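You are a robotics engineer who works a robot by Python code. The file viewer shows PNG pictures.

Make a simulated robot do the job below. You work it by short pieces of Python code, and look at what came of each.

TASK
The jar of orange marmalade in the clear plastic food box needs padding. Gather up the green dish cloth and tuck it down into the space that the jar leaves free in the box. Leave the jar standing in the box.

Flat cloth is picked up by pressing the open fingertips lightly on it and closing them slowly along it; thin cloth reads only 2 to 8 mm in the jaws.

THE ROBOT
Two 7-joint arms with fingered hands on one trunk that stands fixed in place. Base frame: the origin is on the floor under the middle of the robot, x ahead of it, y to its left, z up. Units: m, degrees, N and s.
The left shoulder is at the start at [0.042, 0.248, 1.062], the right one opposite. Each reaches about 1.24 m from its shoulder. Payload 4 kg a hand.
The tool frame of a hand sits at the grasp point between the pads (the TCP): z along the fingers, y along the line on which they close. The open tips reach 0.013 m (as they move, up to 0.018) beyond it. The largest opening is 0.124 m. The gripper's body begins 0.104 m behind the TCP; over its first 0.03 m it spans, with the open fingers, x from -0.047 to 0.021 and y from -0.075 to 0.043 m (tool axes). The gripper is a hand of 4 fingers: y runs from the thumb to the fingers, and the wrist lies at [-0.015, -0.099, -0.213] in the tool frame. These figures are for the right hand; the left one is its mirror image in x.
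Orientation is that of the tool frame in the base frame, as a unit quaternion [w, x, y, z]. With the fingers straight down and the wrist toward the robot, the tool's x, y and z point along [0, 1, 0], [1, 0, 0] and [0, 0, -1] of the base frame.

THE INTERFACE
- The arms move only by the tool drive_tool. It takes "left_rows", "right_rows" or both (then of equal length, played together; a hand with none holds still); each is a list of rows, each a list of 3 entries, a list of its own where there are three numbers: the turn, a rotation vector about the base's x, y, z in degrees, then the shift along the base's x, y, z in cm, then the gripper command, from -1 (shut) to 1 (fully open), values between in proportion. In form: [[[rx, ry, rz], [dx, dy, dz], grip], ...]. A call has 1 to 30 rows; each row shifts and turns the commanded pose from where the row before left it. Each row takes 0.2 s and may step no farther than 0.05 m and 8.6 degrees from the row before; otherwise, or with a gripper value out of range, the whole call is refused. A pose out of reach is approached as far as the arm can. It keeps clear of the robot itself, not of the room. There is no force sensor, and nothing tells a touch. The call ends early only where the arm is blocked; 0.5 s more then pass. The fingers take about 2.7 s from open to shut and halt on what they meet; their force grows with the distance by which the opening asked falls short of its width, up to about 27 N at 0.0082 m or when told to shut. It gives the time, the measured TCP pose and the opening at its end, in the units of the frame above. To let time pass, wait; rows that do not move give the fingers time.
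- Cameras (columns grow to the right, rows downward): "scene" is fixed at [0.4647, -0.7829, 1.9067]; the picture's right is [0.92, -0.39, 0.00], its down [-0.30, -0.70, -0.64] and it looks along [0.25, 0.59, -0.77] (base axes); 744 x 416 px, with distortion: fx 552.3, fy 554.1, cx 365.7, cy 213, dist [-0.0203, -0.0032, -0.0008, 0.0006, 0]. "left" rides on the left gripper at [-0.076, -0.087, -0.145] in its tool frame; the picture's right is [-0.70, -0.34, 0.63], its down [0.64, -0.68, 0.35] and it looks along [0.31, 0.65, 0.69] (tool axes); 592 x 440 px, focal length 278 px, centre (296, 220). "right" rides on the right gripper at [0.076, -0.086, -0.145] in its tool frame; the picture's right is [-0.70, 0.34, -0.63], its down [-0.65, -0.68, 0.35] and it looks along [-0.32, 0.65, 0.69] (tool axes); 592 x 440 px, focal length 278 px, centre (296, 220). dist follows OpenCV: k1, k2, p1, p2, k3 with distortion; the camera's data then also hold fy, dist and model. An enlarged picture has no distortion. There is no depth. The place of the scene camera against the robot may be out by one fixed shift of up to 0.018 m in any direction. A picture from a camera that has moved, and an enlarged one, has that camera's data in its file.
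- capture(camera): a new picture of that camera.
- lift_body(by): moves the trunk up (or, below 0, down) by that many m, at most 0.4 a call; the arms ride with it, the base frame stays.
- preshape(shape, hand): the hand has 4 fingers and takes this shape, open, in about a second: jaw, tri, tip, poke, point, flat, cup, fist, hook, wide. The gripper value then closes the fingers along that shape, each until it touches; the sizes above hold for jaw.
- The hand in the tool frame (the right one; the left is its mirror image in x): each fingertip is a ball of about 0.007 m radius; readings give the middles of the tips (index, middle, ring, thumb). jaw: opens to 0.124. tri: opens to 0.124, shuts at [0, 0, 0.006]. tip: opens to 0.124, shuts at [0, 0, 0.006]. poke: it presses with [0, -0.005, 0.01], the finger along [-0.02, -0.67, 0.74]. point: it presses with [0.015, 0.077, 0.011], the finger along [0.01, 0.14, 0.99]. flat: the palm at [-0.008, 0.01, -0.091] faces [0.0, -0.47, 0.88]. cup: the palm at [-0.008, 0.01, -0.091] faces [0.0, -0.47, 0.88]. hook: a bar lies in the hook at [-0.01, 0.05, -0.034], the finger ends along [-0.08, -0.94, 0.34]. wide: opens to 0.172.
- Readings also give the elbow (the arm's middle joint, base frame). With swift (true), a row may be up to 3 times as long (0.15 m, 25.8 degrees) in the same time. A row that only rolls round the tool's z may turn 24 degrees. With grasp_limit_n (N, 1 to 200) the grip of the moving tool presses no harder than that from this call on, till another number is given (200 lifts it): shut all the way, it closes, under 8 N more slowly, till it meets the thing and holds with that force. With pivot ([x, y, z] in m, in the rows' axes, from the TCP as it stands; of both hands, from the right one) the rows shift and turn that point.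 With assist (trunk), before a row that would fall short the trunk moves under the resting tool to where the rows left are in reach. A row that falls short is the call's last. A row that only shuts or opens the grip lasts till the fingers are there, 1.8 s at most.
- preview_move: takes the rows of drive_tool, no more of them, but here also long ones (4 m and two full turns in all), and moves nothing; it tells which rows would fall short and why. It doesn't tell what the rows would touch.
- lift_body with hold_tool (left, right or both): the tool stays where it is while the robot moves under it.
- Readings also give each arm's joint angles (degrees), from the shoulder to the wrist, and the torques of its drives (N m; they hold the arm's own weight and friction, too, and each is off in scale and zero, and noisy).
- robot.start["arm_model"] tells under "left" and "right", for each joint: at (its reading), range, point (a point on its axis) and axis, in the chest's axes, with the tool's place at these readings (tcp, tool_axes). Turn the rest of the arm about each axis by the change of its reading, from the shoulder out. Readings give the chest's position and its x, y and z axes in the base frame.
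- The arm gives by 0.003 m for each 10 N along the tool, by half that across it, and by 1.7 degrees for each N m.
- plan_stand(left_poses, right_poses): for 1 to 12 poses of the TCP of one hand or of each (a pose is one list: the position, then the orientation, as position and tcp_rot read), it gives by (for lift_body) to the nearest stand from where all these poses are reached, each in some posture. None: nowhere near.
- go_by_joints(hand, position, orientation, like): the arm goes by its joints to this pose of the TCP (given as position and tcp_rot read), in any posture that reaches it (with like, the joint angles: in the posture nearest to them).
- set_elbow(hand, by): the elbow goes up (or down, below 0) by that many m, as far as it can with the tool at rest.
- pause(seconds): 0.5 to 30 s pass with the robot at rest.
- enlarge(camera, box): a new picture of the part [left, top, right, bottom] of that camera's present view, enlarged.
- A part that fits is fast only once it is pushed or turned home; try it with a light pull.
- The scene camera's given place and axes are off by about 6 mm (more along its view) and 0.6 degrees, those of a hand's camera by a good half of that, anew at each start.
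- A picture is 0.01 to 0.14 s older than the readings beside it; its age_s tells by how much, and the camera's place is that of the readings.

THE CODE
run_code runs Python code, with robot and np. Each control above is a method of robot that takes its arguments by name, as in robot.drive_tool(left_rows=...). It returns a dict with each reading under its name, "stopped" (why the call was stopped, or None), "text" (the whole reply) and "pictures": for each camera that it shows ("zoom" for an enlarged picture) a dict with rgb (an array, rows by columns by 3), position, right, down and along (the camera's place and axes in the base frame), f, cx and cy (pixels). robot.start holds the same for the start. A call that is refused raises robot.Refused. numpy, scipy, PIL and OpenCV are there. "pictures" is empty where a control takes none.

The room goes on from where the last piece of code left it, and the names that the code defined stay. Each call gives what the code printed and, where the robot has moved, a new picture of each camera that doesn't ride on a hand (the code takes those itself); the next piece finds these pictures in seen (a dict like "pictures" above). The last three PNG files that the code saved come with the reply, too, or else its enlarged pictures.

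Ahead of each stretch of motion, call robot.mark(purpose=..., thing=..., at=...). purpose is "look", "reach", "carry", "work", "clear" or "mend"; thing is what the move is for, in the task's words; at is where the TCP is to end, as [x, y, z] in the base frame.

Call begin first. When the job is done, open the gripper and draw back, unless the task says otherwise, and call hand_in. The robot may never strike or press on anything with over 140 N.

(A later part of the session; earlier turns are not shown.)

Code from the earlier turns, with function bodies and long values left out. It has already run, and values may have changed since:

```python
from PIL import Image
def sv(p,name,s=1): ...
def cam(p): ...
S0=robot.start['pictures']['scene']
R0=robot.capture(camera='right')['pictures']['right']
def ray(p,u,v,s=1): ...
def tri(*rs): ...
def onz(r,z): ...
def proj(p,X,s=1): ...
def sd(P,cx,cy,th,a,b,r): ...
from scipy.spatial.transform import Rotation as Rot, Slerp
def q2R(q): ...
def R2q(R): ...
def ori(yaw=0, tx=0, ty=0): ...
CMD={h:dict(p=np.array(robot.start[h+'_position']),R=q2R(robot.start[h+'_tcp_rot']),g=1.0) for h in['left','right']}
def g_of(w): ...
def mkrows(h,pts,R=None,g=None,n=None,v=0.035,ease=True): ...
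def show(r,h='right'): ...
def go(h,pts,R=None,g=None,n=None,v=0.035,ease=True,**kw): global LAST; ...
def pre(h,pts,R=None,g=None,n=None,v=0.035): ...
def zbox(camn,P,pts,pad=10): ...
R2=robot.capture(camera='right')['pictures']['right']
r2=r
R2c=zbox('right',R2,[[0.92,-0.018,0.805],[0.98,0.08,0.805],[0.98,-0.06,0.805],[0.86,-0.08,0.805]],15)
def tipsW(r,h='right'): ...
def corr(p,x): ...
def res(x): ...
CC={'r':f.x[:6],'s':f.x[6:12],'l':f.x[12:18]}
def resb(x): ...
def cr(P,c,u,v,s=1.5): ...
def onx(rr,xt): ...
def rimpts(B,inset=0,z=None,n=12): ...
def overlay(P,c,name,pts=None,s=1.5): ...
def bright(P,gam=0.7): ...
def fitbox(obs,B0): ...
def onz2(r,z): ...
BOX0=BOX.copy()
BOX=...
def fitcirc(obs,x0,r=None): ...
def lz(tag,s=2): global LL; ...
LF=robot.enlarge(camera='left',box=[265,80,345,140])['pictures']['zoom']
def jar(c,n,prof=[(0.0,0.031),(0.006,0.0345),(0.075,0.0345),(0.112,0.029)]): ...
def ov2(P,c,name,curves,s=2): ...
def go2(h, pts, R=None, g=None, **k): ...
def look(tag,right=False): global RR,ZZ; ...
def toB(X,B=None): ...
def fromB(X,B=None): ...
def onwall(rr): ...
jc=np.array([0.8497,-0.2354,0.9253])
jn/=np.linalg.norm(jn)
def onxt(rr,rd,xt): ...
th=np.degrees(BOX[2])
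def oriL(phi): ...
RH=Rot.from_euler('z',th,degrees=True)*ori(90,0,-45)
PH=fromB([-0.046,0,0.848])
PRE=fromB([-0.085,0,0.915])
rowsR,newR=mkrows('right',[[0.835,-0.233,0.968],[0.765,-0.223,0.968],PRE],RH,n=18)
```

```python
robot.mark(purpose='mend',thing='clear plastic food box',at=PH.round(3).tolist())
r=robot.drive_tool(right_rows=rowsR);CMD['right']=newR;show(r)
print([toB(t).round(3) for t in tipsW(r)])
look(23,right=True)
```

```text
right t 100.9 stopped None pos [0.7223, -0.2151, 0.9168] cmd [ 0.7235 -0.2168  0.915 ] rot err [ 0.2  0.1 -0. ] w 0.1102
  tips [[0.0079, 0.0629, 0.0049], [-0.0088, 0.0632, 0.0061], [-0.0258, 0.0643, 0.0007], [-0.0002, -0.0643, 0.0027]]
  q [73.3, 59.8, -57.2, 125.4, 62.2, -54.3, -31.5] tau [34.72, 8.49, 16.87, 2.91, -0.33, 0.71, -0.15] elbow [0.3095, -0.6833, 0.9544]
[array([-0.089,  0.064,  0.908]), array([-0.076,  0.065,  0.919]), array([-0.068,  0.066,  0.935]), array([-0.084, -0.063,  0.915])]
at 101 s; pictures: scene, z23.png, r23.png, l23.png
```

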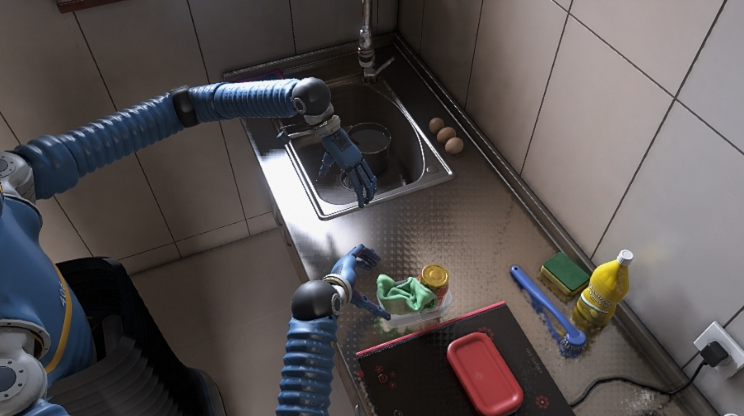

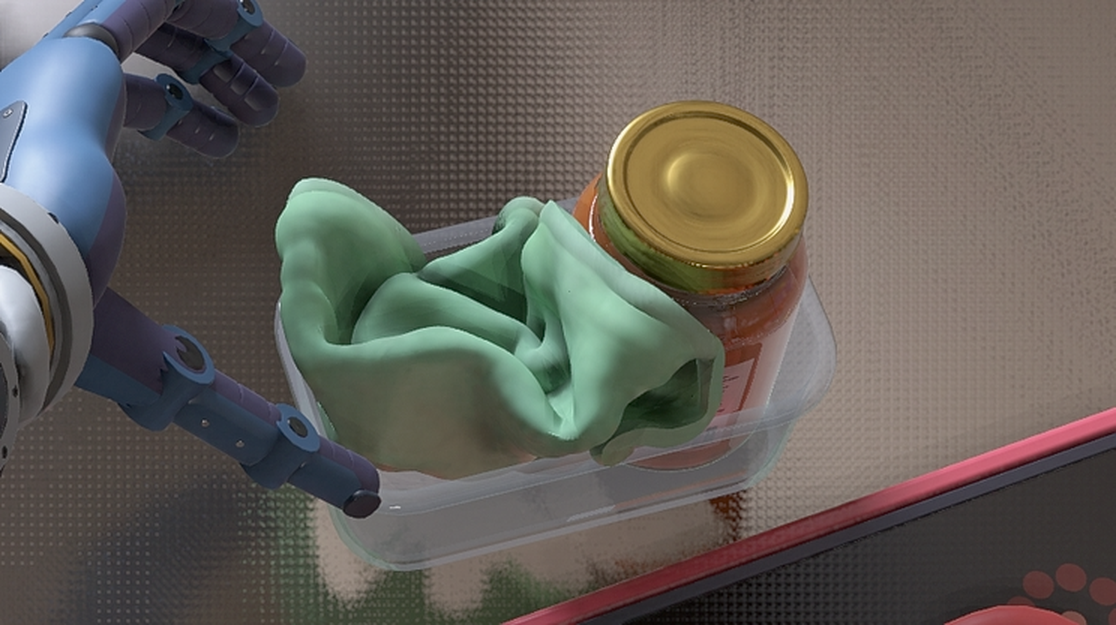

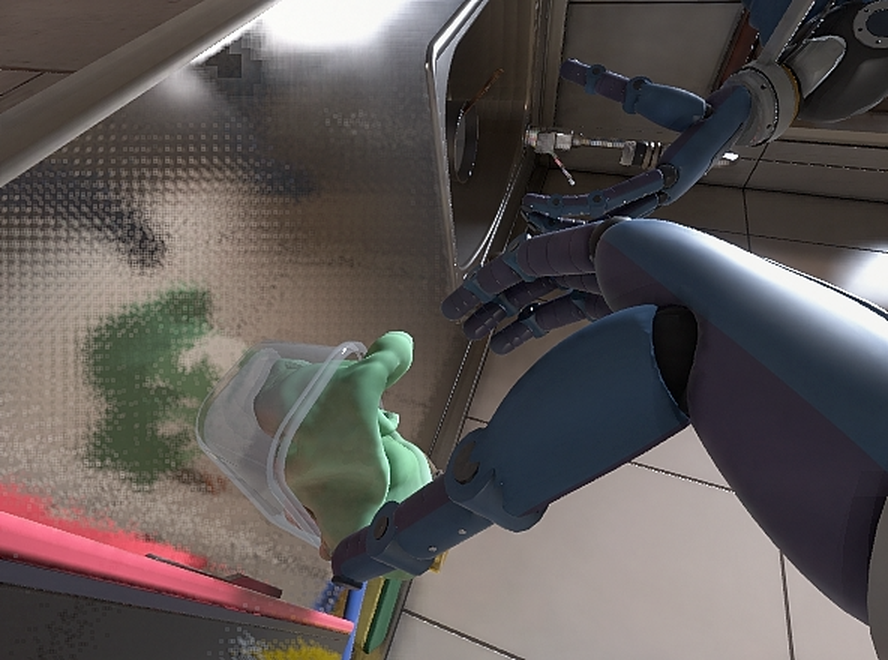

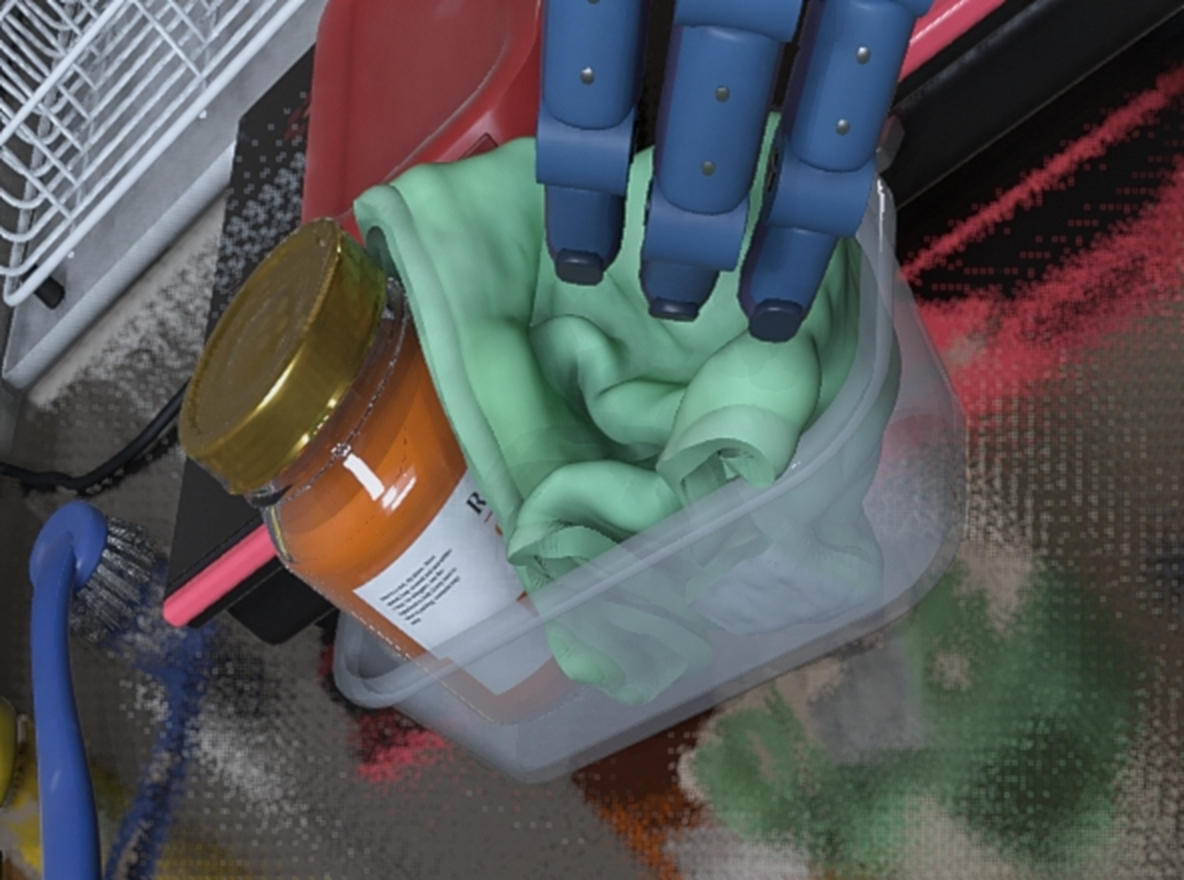

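```python
overlay(RR,'r','o1.png',s=1.5)
r=go('right',[PH+[0.001,-0.001,-0.002]],v=0.018)
print([toB(t).round(3) for t in tipsW(r)])
r=robot.drive_tool(right_rows=[[[0,0,0],[0,0,0],g_of(0.074)]]);CMD['right']['g']=g_of(0.074)
r=robot.pause(seconds=1.5);show(r)
print([toB(t).round(3) for t in tipsW(r)])
look(24,right=True)
pre('left',[[0.78,-0.1,0.985],[0.798,-0.277,0.96],[0.798,-0.277,0.888],[0.79,-0.34,0.905]],ori(-95))
```

```text
right t 102.6 stopped None pos [0.7621, -0.2211, 0.848] cmd [ 0.7631 -0.2234  0.846 ] rot err [ 0.2  0.1 -0. ] w 0.1102
  tips [[0.0079, 0.0629, 0.0049], [-0.0088, 0.0632, 0.0061], [-0.0258, 0.0643, 0.0007], [-0.0002, -0.0643, 0.0027]]
  q [68.6, 58.0, -59.3, 119.7, 58.8, -48.6, -35.4] tau [35.7, 10.16, 18.02, 4.51, -0.33, 0.9, -0.33] elbow [0.3118, -0.6736, 0.9283]
[array([-0.048,  0.064,  0.839]), array([-0.036,  0.064,  0.85 ]), array([-0.027,  0.066,  0.866]), array([-0.044, -0.063,  0.846])]
right t 106.0 stopped None pos [0.7607, -0.2222, 0.8474] cmd [ 0.7631 -0.2234  0.846 ] rot err [0.1 0.1 0. ] w 0.0531
  tips [[0.008, 0.0286, 0.0046], [-0.0094, 0.034, 0.0056], [-0.0256, 0.0462, 0.0], [0.0002, -0.0368, 0.0051]]
  q [68.6, 58.0, -59.3, 119.7, 58.8, -48.6, -35.4] tau [38.07, 9.62, 19.33, 3.9, -0.33, 0.95, -0.21] elbow [0.3118, -0.6736, 0.9283]
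[array([-0.05 ,  0.029,  0.839]), array([-0.037,  0.034,  0.85 ]), array([-0.029,  0.046,  0.866]), array([-0.044, -0.037,  0.844])]
every row is in reach
left fingertips at the last pose, as now bent (base frame): [[0.776, -0.407, 0.902], [0.792, -0.409, 0.902], [0.809, -0.411, 0.907], [0.796, -0.271, 0.905]]
at 106 s; pictures: scene, z24.png, r24.png, l24.png
```

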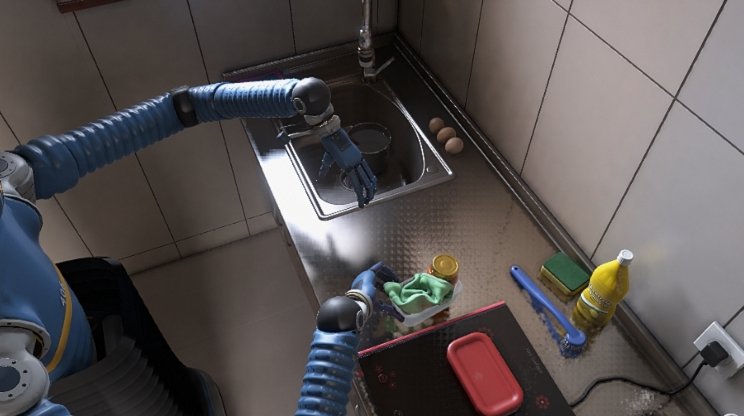

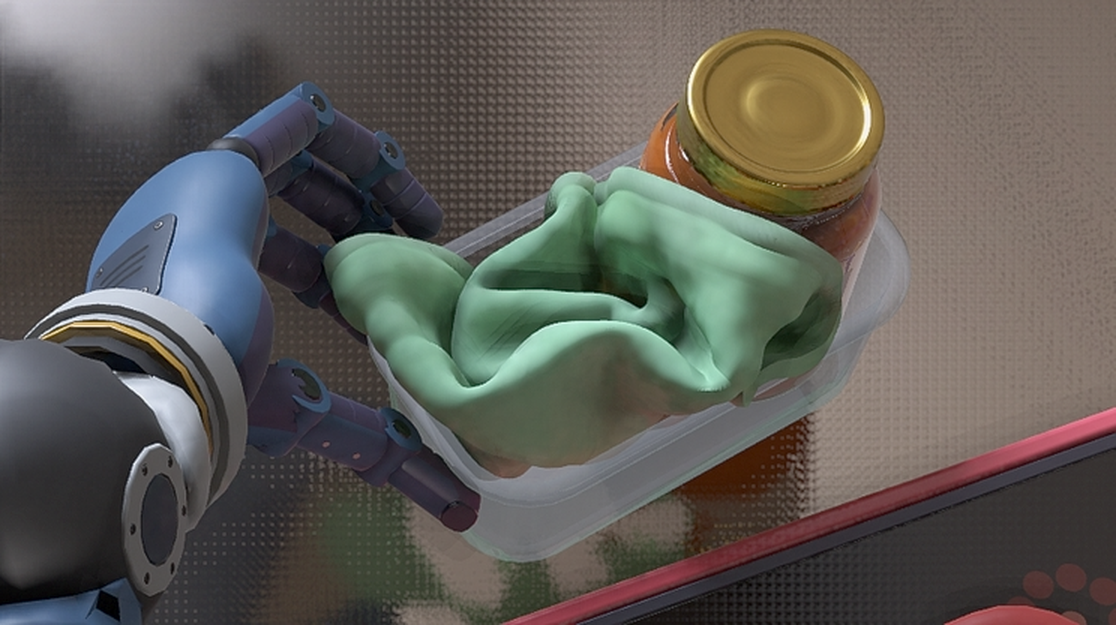

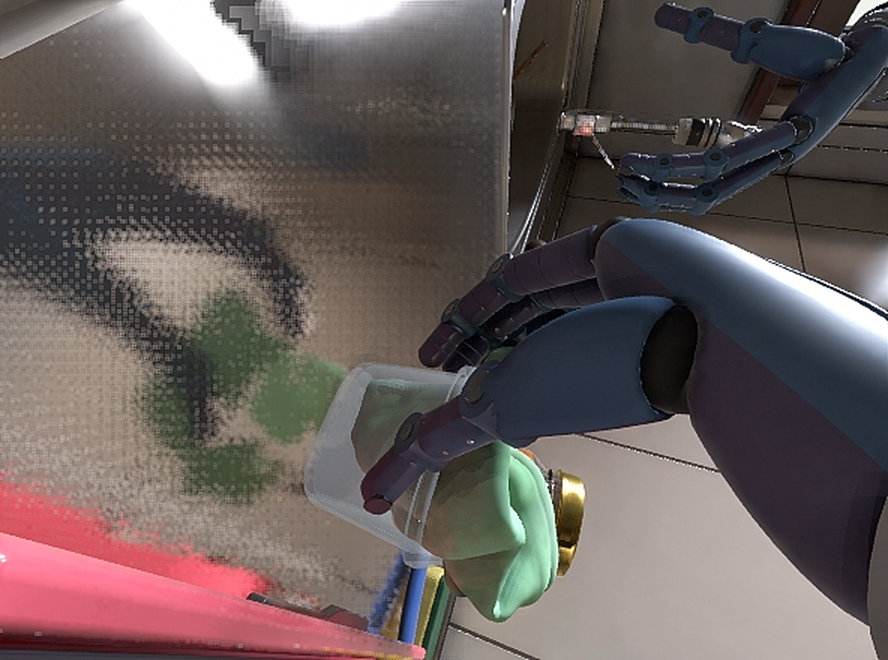

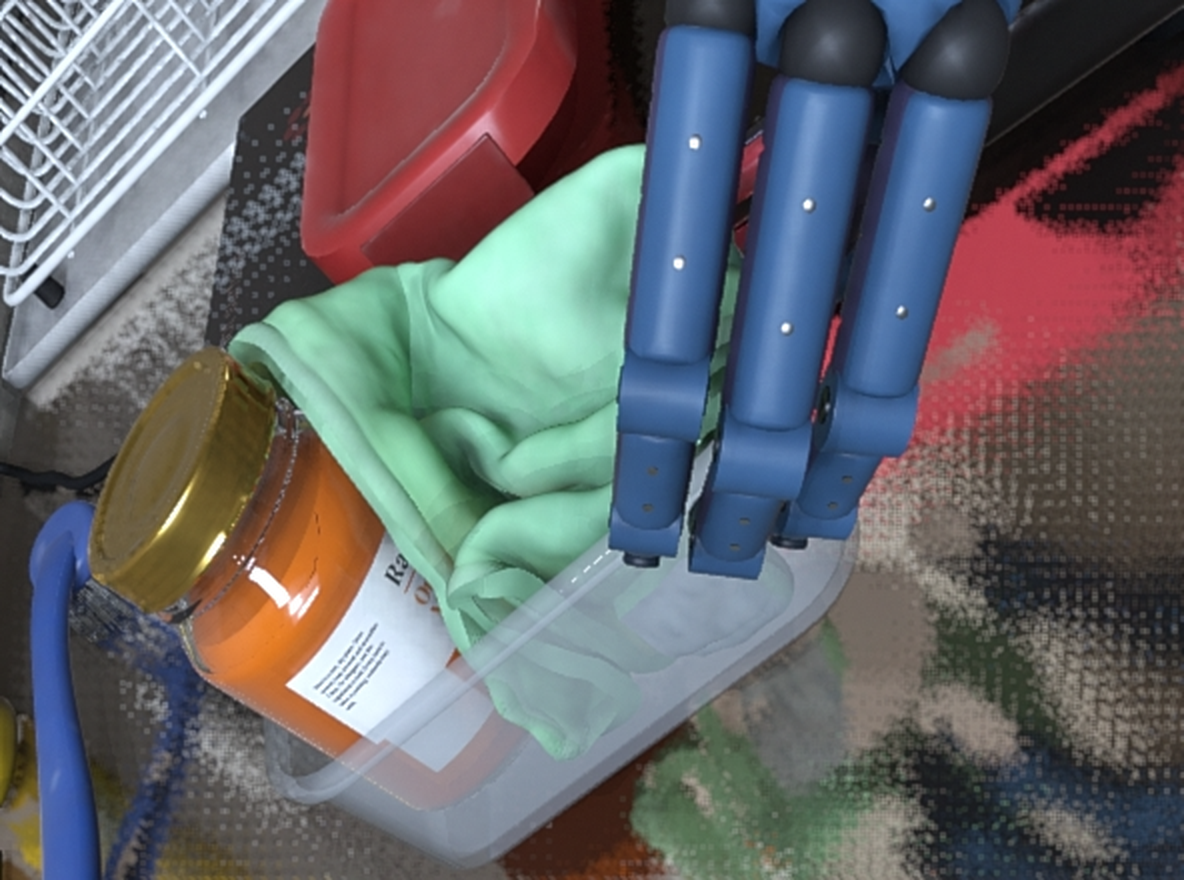

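```python
Z24,L24,R24=ZZ,LL,RR
BOX=fitbox([(Z24,'s',[(366,340),(395,405),(440,470),(480,500),(530,503),(700,415),(860,335),(900,305),(908,270),(890,215),(500,215),(600,165)]),(L24,'l',[(x*.75,y*.75) for x,y in [(268,745),(280,788),(315,803),(450,705),(600,598)]])],np.r_[0.83,-0.21,0.15,BOX0[3:]])
def fit2(zp,lp,Z,L):
    return fitcirc([(Z,'s',zp),(L,'l',[(x*.75,y*.75) for x,y in lp])],[.87,-.21,.92,0,0,.029])
J=fit2([(770,30),(885,120),(800,187),(688,95),(712,52),(850,55),(860,168),(715,150)],[(215,348),(238,390),(190,490),(110,582),(88,545),(130,430)],Z24,L24)
ov2(Z24,'s','o1.png',jar(J[:3],[J[3],J[4],1])+[rimpts(BOX),rimpts(BOX,0.012,0.801)],1.5)
ov2(L24,'l','o2.png',jar(J[:3],[J[3],J[4],1])+[rimpts(BOX),rimpts(BOX,0.012,0.801)])
print([toB(t).round(3) for t in tipsW(r)],toB(J[:3]))
```

```text
box [ 0.8354 -0.2254  0.118 ] 6.8 0.0046
[ 0.8815 -0.2216  0.9252  0.0624  0.0252  0.0291] 0.0025
[array([-0.069,  0.04 ,  0.839]), array([-0.055,  0.042,  0.85 ]), array([-0.044,  0.052,  0.866]), array([-0.08 , -0.025,  0.844])] [ 0.04621966 -0.00169712  0.92523532]
at 106 s; pictures: o1.png, o2.png
```

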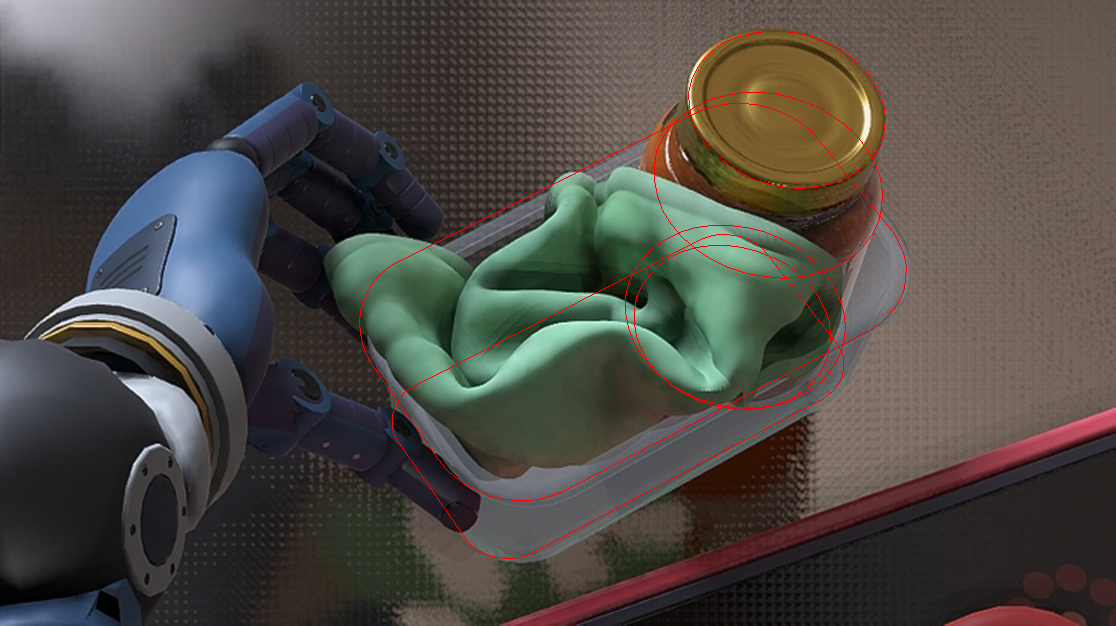

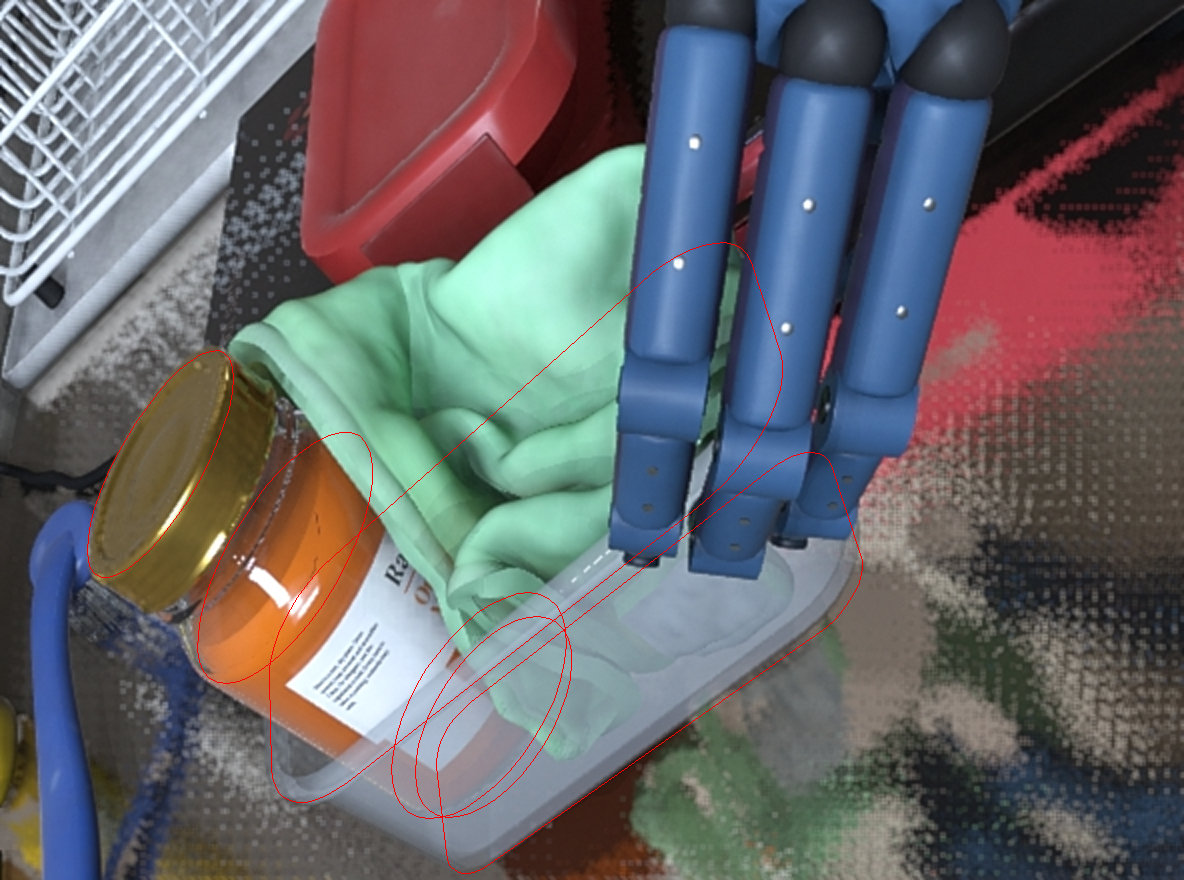

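```python
LF=robot.enlarge(camera='left',box=[255,90,345,155])['pictures']['zoom']
def enh(P,name,lo=70,k=2.0,s=2):
    a=P['rgb'].astype(float);a=np.clip((a-lo)*k,0,255).astype(np.uint8);im=Image.fromarray(a);im.resize((int(im.width*s),int(im.height*s)),Image.LANCZOS).save(name)
enh(LF,'o1.png')
RF=robot.enlarge(camera='right',box=[190,230,400,420])['pictures']['zoom'];enh(RF,'o2.png',20,1.7)
ZF=robot.enlarge(camera='scene',box=[390,268,470,330])['pictures']['zoom'];enh(ZF,'o3.png',30,1.7)
```

```text
at 106 s; pictures: o1.png, o2.png, o3.png
```

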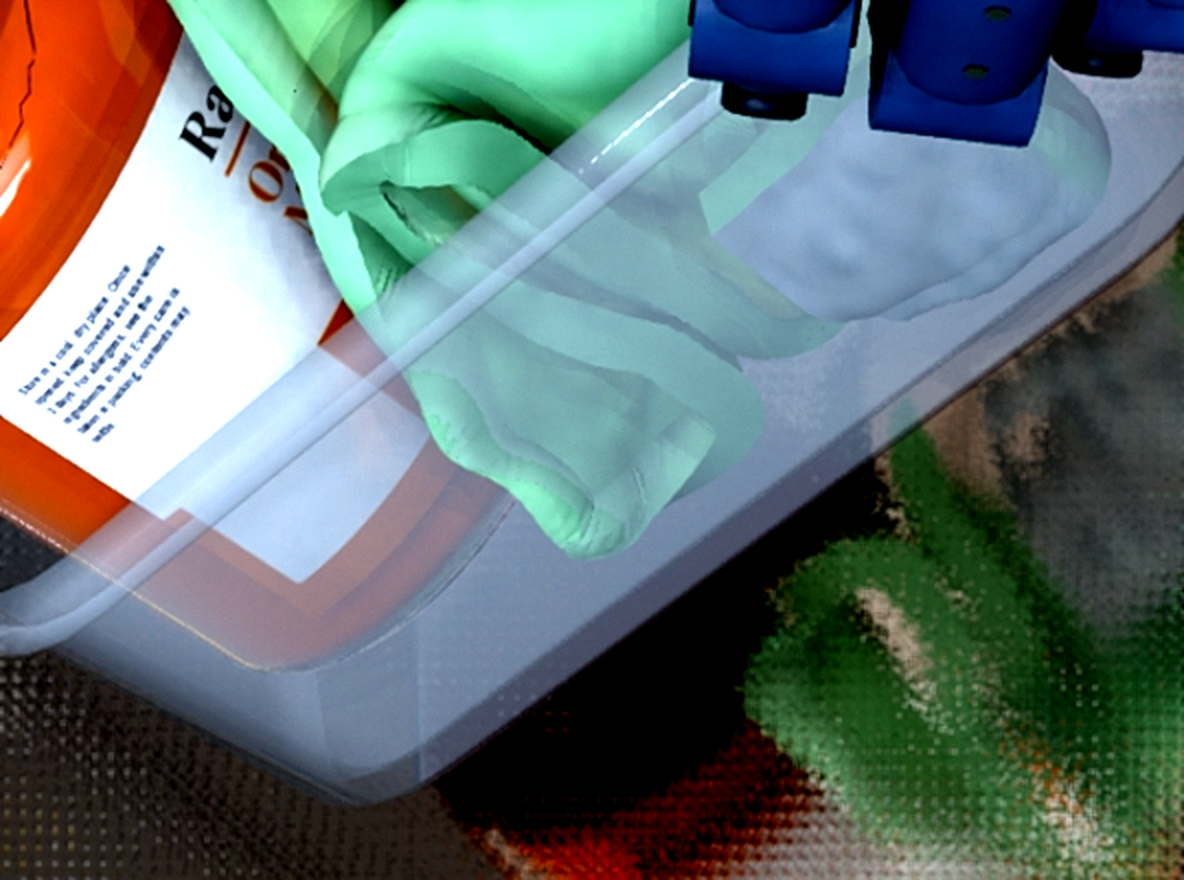

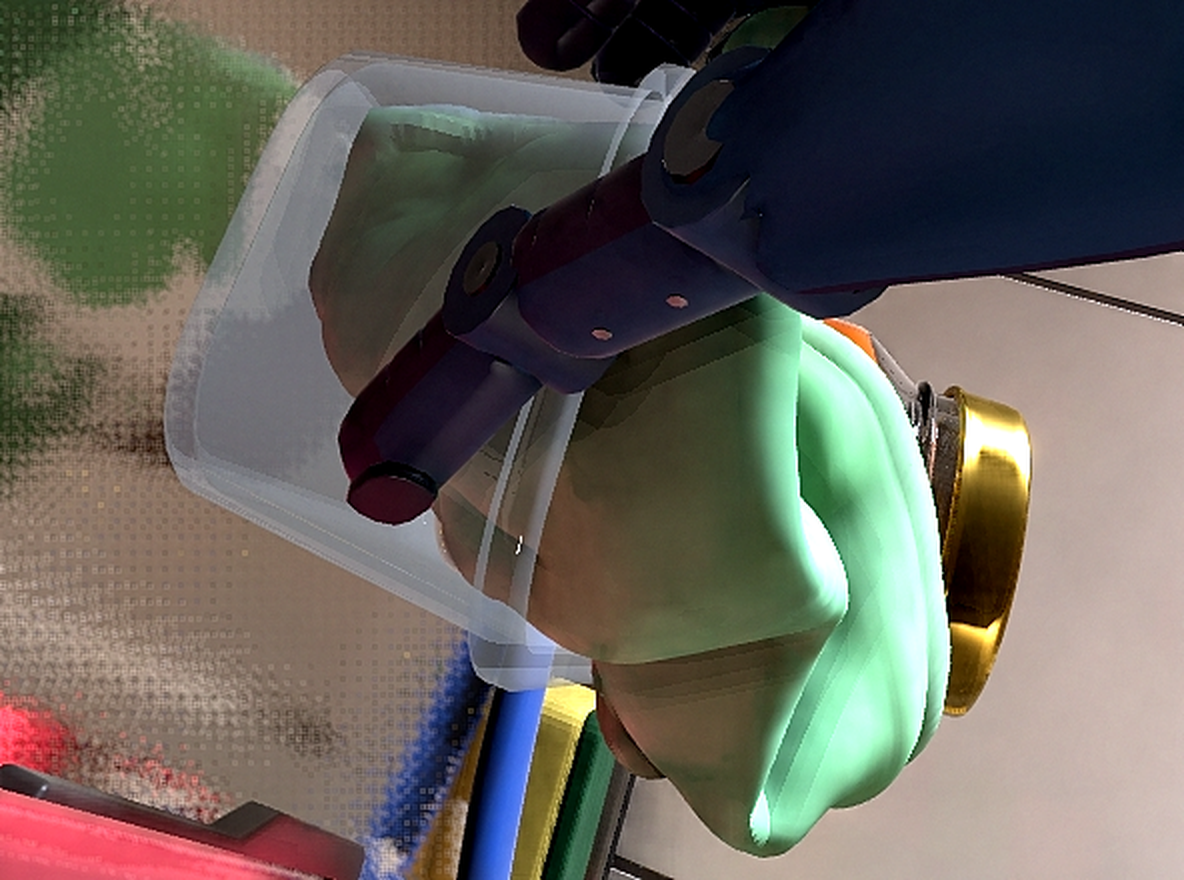

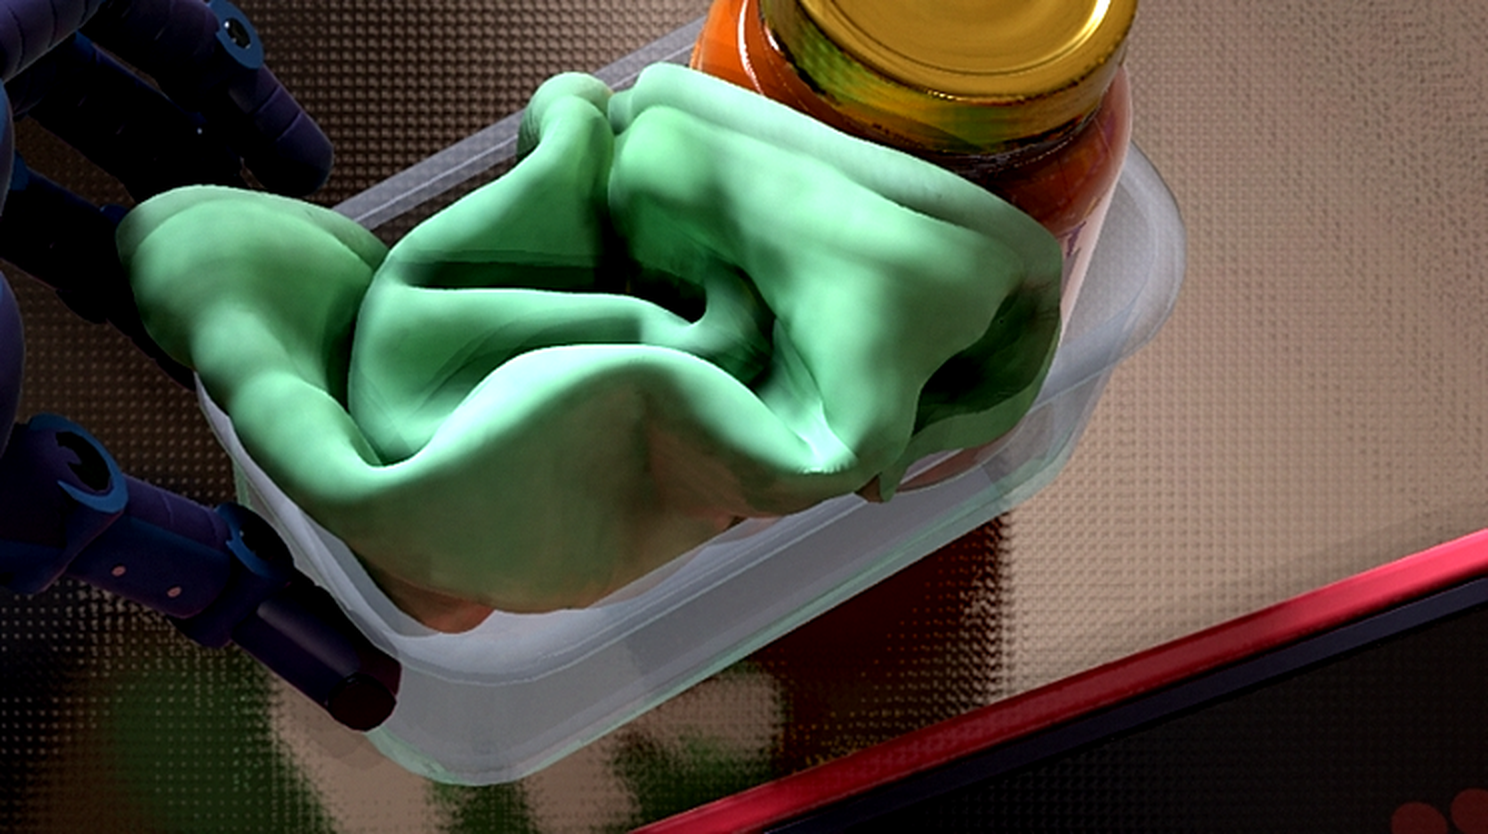

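```python
print('flute tip',toB(tri(cr(L24,'l',470,575,2),cr(Z24,'s',572,180))[0]))
print('flute mid',tri(cr(L24,'l',560,500,2),cr(Z24,'s',510,245)),toB(tri(cr(L24,'l',560,500,2),cr(Z24,'s',510,245))[0]))
n=16
rowsR,newR=mkrows('right',[[0.725,-0.222,0.856],[0.65,-0.24,0.905]],n=12)
for w in rowsR:w[2]=g_of(0.105)
newR['g']=g_of(0.105);rowsR=[[[0,0,0],[0,0,0],newR['g']]]+rowsR+[[[0,0,0],[0,0,0],newR['g']]]*(n-13)
PL=fromB([-0.028,0.024,0.94])
rowsL,newL=mkrows('left',[[0.79,-0.08,0.96],PL],ori(-100),n=n)
for w in rowsL:w[2]=g_of(0.04)
newL['g']=g_of(0.04)
print(robot.preview_move(right_rows=rowsR,left_rows=rowsL)['text'])
robot.mark(purpose='mend',thing='green dish cloth',at=fromB([-0.028,0.024,0.868]).round(3).tolist())
r=robot.drive_tool(right_rows=rowsR,left_rows=rowsL);CMD['right']=newR;CMD['left']=newL;show(r);show(r,'left')
def look(tag,left=True):
    global RR,ZZ,LL,RW
    ZZ=robot.enlarge(camera='scene',box=[372,245,472,335])['pictures']['zoom']; sv(bright(ZZ,0.8),f'z{tag}.png',1.5)
    RW=robot.capture(camera='right')['pictures']['right']
    RR=zbox('right',corr(RW,CC['r']),[fromB([x,y,z]) for x in(-0.085,0.085) for y in(-0.05,0.05) for z in(0.8,0.93)],3);sv(bright(RR,0.85),f'r{tag}.png',1.5)
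    if left: LL=robot.capture(camera='left')['pictures']['left']; sv(LL,f'l{tag}.png',1.5)
look(25)
```

```text
flute tip [-0.00165404  0.03500443  0.8739    ]
flute mid (array([ 0.8048, -0.2012,  0.8691]), [0.0001, 0.0001]) [-0.02750563  0.0275953   0.8691    ]
every row is in reach
left fingertips at the last pose, as now bent (base frame): [[0.785, -0.271, 0.937], [0.801, -0.274, 0.937], [0.818, -0.277, 0.942], [0.817, -0.136, 0.941]]
right fingertips at the last pose, as now bent (base frame): [[0.651, -0.209, 0.898], [0.664, -0.206, 0.909], [0.673, -0.195, 0.924], [0.647, -0.275, 0.901]]
right t 109.6 stopped None pos [0.6483, -0.2373, 0.9059] cmd [ 0.65  -0.24   0.905] rot err [ 0.2  0.1 -0. ] w 0.1056
  tips [[0.0074, 0.0593, 0.0051], [-0.0091, 0.0587, 0.0055], [-0.0251, 0.06, -0.0002], [-0.0003, -0.0608, 0.0036]]
  q [70.0, 67.5, -55.4, 134.9, 61.2, -52.8, -27.5] tau [27.18, 10.09, 15.8, 2.87, -0.36, 0.73, -0.12] elbow [0.2478, -0.7184, 0.9668]
left t 109.6 stopped None pos [0.8043, -0.2036, 0.9402] cmd [ 0.8047 -0.2048  0.94  ] rot err [0.  0.2 0.1] w 0.0398
  tips [[-0.0085, 0.0269, 0.0052], [0.0088, 0.0271, 0.005], [0.0254, 0.0286, -0.0005], [0.0002, -0.0277, 0.0065]]
  q [88.4, 3.6, -58.7, 68.1, 91.6, -84.9, -39.1] tau [51.99, -5.24, 14.72, 6.41, 0.09, 0.88, -0.34] elbow [0.5622, 0.2532, 0.9829]
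at 110 s; pictures: scene, z25.png, r25.png, l25.png
```

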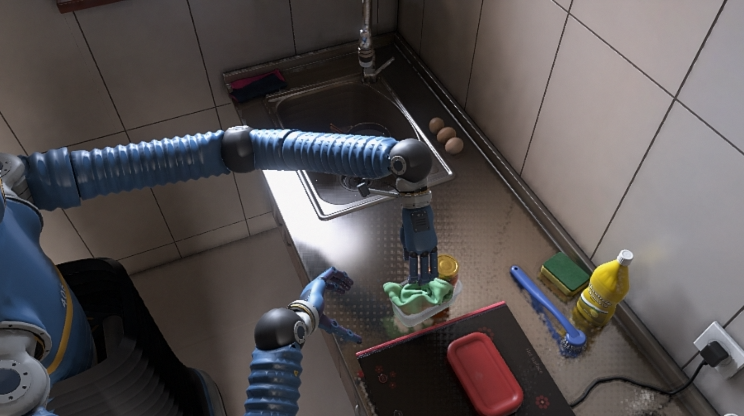

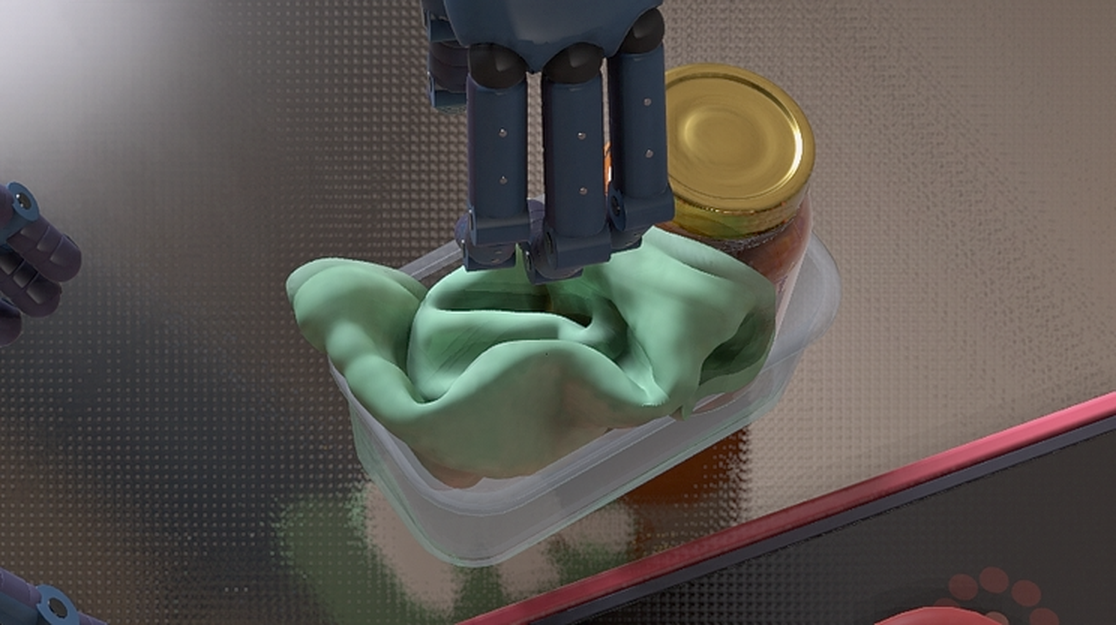

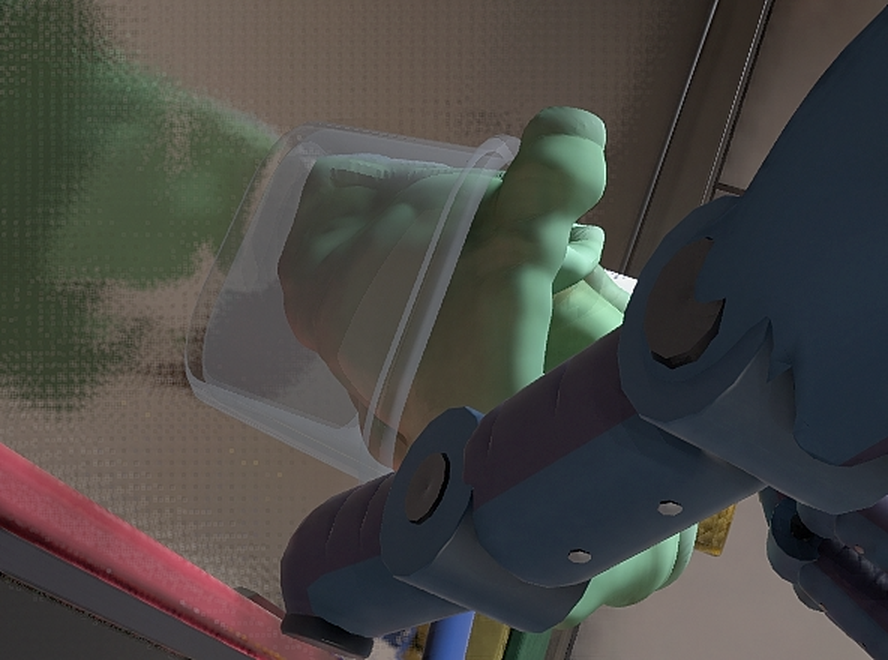

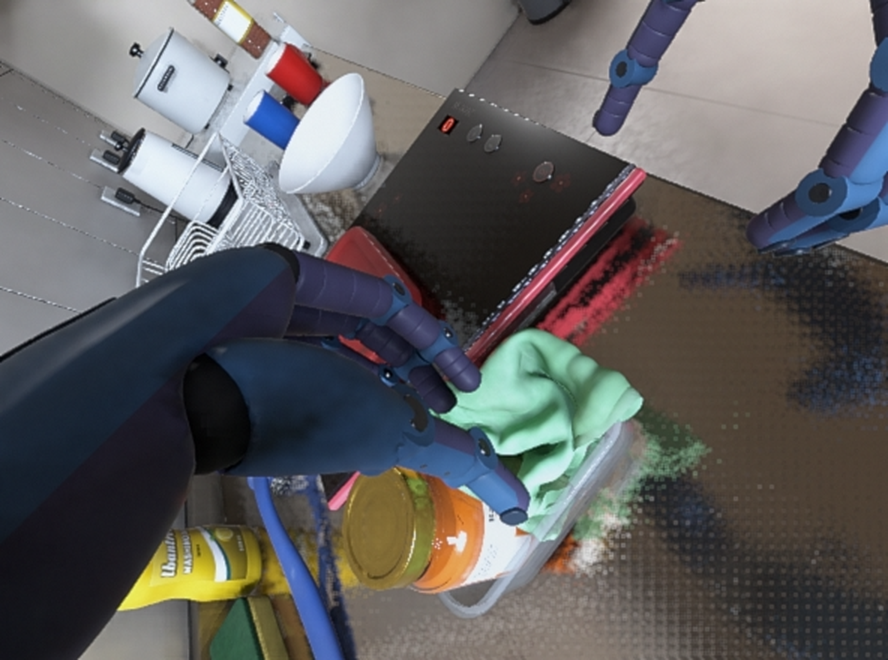

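```python
Z25,R25=ZZ,RR
L25=robot.enlarge(camera='left',box=[215,210,440,420])['pictures']['zoom'];sv(bright(L25,1.3),'o1.png',2)
ov2(R25,'r','o2.png',[rimpts(BOX),rimpts(BOX,0.012,0.801)])
ov2(L25,'l','o3.png',jar(J[:3],[J[3],J[4],1])+[rimpts(BOX),rimpts(BOX,0.012,0.801)])
```

```text
at 110 s; pictures: o1.png, o2.png, o3.png
```

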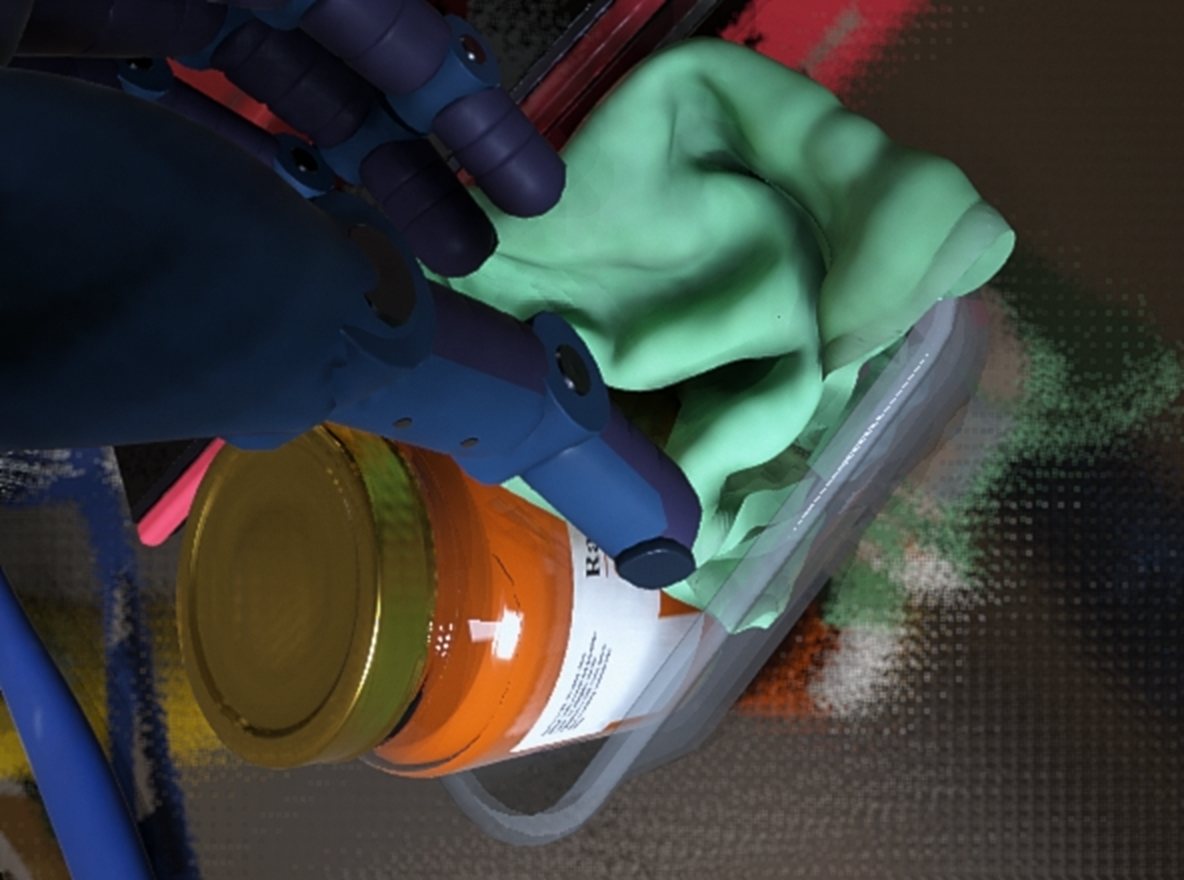

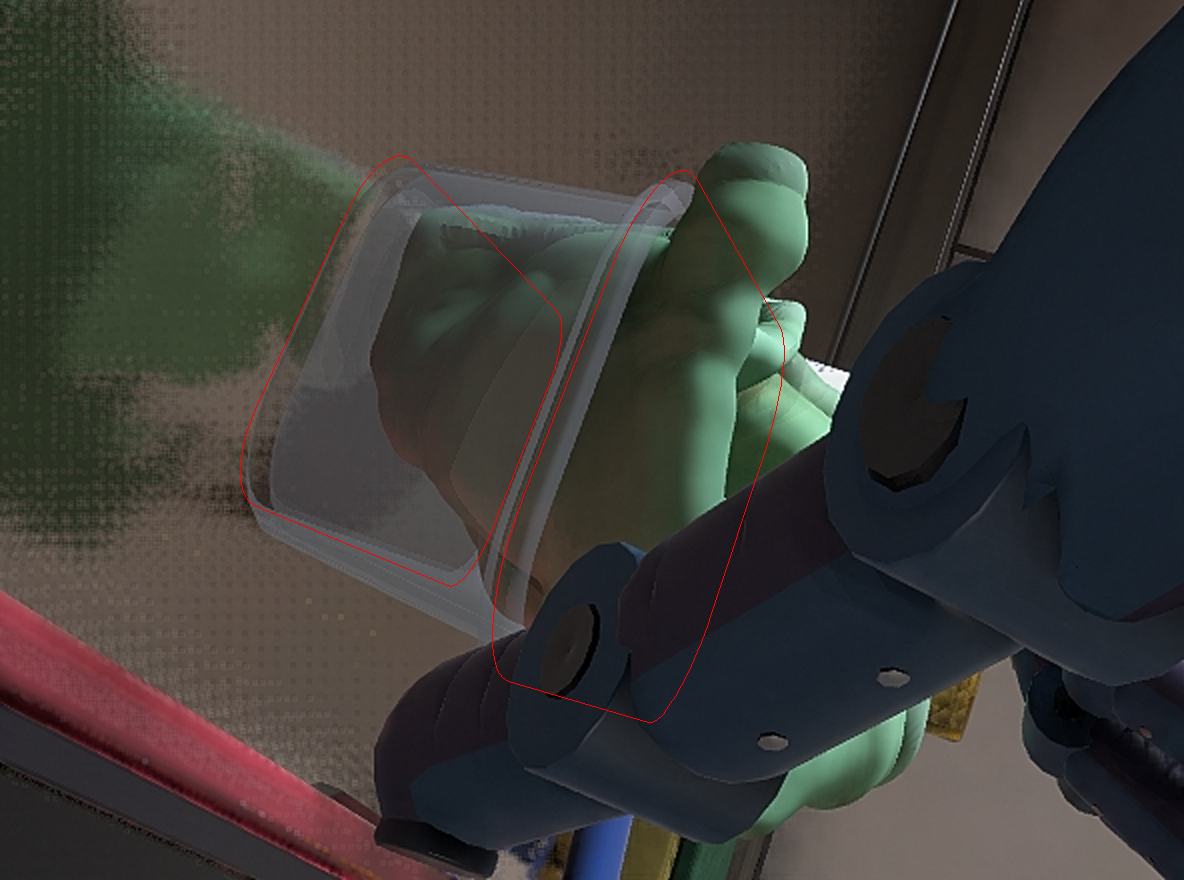

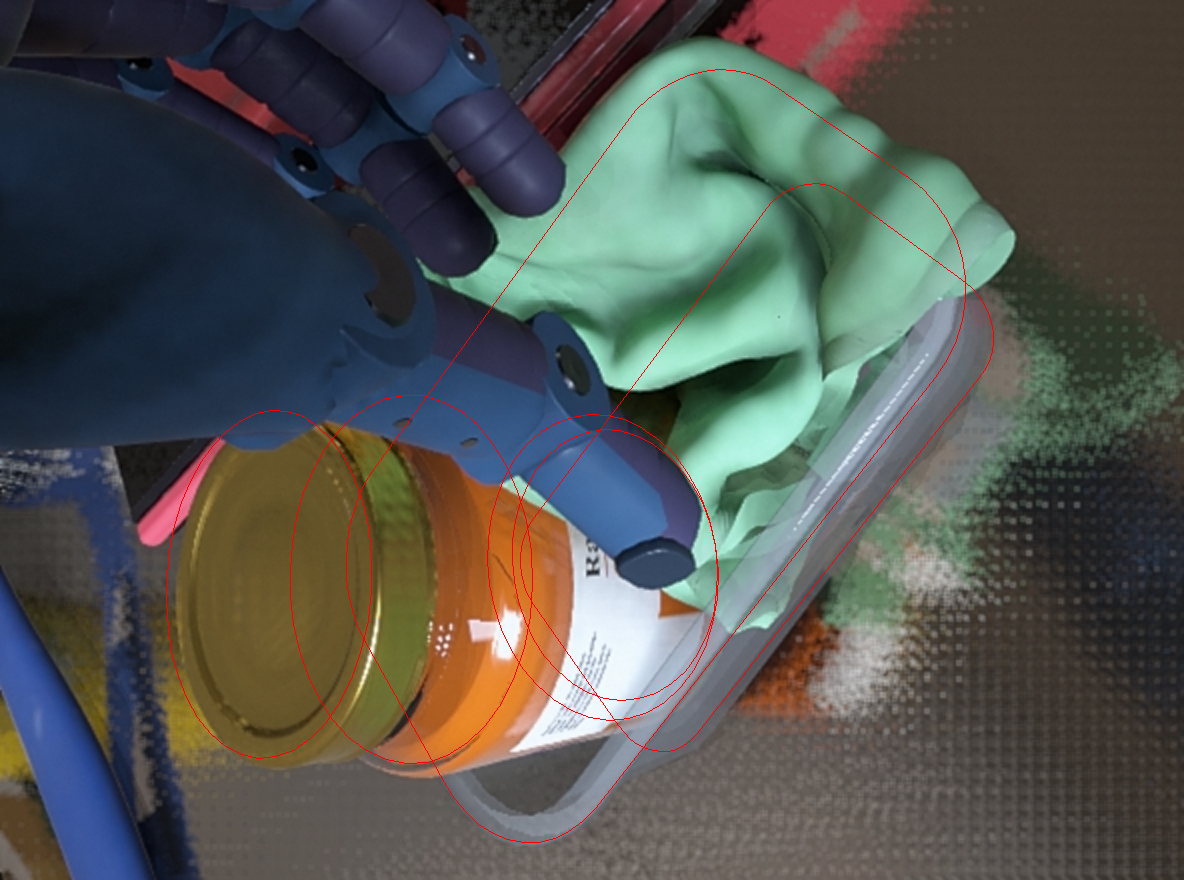

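```python
BOX=fitbox([(Z25,'s',[(330,360),(360,425),(400,480),(440,505),(480,508),(640,425),(800,345),(835,315),(840,285),(820,240),(430,250)]),(L25,'l',[(x*.75,y*.75) for x,y in [(448,785),(490,832),(535,846),(580,828),(700,690),(850,490),(950,355)]]),(R25,'r',[(500,135),(465,150),(420,270),(378,400),(366,440)])],BOX)
for n,o in {'ridge end':[(L24,'l',245,335,2),(Z24,'s',835,270,1.5)],'A elbow':[(L24,'l',425,265,2),(Z24,'s',712,385,1.5),(RF,'r',762,825,2)],'ridge mid':[(L24,'l',335,285,2),(Z24,'s',775,330,1.5)],'near top':[(L24,'l',610,155,2),(Z24,'s',610,328,1.5),(RF,'r',840,590,2)],'B end':[(Z25,'s',300,275,1.5),(L25,'l',995,230,2),(R25,'r',575,115,1.5)],'B elbow':[(Z25,'s',420,408,1.5),(L25,'l',710,60,2)],'knot':[(L24,'l',460,420,2),(Z24,'s',660,305,1.5)]}.items():
    X,e=tri(*[cr(*a) for a in o]);print(n,X,toB(X).round(3),e)
J=fitcirc([(Z25,'s',[(712,63),(816,150),(745,210),(790,92),(795,195),(690,200)]),(L25,'l',[(x*.75,y*.75) for x,y in [(177,595),(200,480),(270,768),(215,735),(383,600),(350,715),(365,490)]])],[.87,-.21,.92,0,0,.029]);print(toB(J[:3]))
```

```text
box [ 0.8334 -0.2253  0.1337] 7.7 0.0078
ridge end [ 0.8704 -0.2716  0.9141] [ 0.03  -0.051  0.914] [0.0015, 0.0015]
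A elbow [ 0.8274 -0.2803  0.8943] [-0.013 -0.054  0.894] [0.0015, 0.0015, 0.0012]
ridge mid [ 0.8477 -0.2785  0.9058] [ 0.007 -0.055  0.906] [0.0019, 0.0019]
near top [ 0.7876 -0.2569  0.899 ] [-0.05  -0.025  0.899] [0.0191, 0.0199, 0.0044]
B end [ 0.75   -0.1892  0.8776] [-0.078  0.047  0.878] [0.0024, 0.0019, 0.0009]
B elbow [ 0.7617 -0.2516  0.8861] [-0.075 -0.017  0.886] [0.0021, 0.0021]
knot [ 0.8314 -0.2432  0.8773] [-0.004 -0.017  0.877] [0.0021, 0.0021]
[ 0.8818 -0.22    0.9233  0.0939  0.0388  0.0295] 0.0005
[ 0.04862272 -0.00124161  0.92326364]
at 110 s; pictures: none, as the robot has not moved
```

```python
obs=[(Z25,'s',[(330,360),(360,425),(400,480),(440,505),(480,508),(640,425),(800,345),(835,315),(840,285),(820,240),(430,250)]),(L25,'l',[(x*.75,y*.75) for x,y in [(448,785),(490,832),(535,846),(580,828),(700,690),(850,490),(950,355)]])]
BOX=fitbox(obs,BOX)
for P,c,pts in obs: print(sd(np.array([onz2(cr(P,c,*p),BOX[6]) for p in pts]),*BOX[:6]).round(4))
ov2(Z25,'s','o1.png',jar(J[:3],[J[3],J[4],1])+[rimpts(BOX),rimpts(BOX,0.012,0.801)],1.5)
ov2(R25,'r','o2.png',[rimpts(BOX),rimpts(BOX,0.012,0.801)])
print(toB(J[:3]), toB(J[:3]-0.112*np.array([J[3],J[4],1])))
```

```text
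box [ 0.8352 -0.2252  0.1287] 7.4 0.002
[-0.0019  0.0016  0.0016  0.0013  0.0002 -0.002  -0.      0.0012  0.0011
  0.0012 -0.0017]
[-0.0003 -0.      0.0002  0.      0.0014  0.0008  0.0005]
[ 4.68457016e-02 -8.94885158e-04  9.23263645e-01] [ 0.03585916 -0.00385212  0.81126364]
at 110 s; pictures: o1.png, o2.png
```

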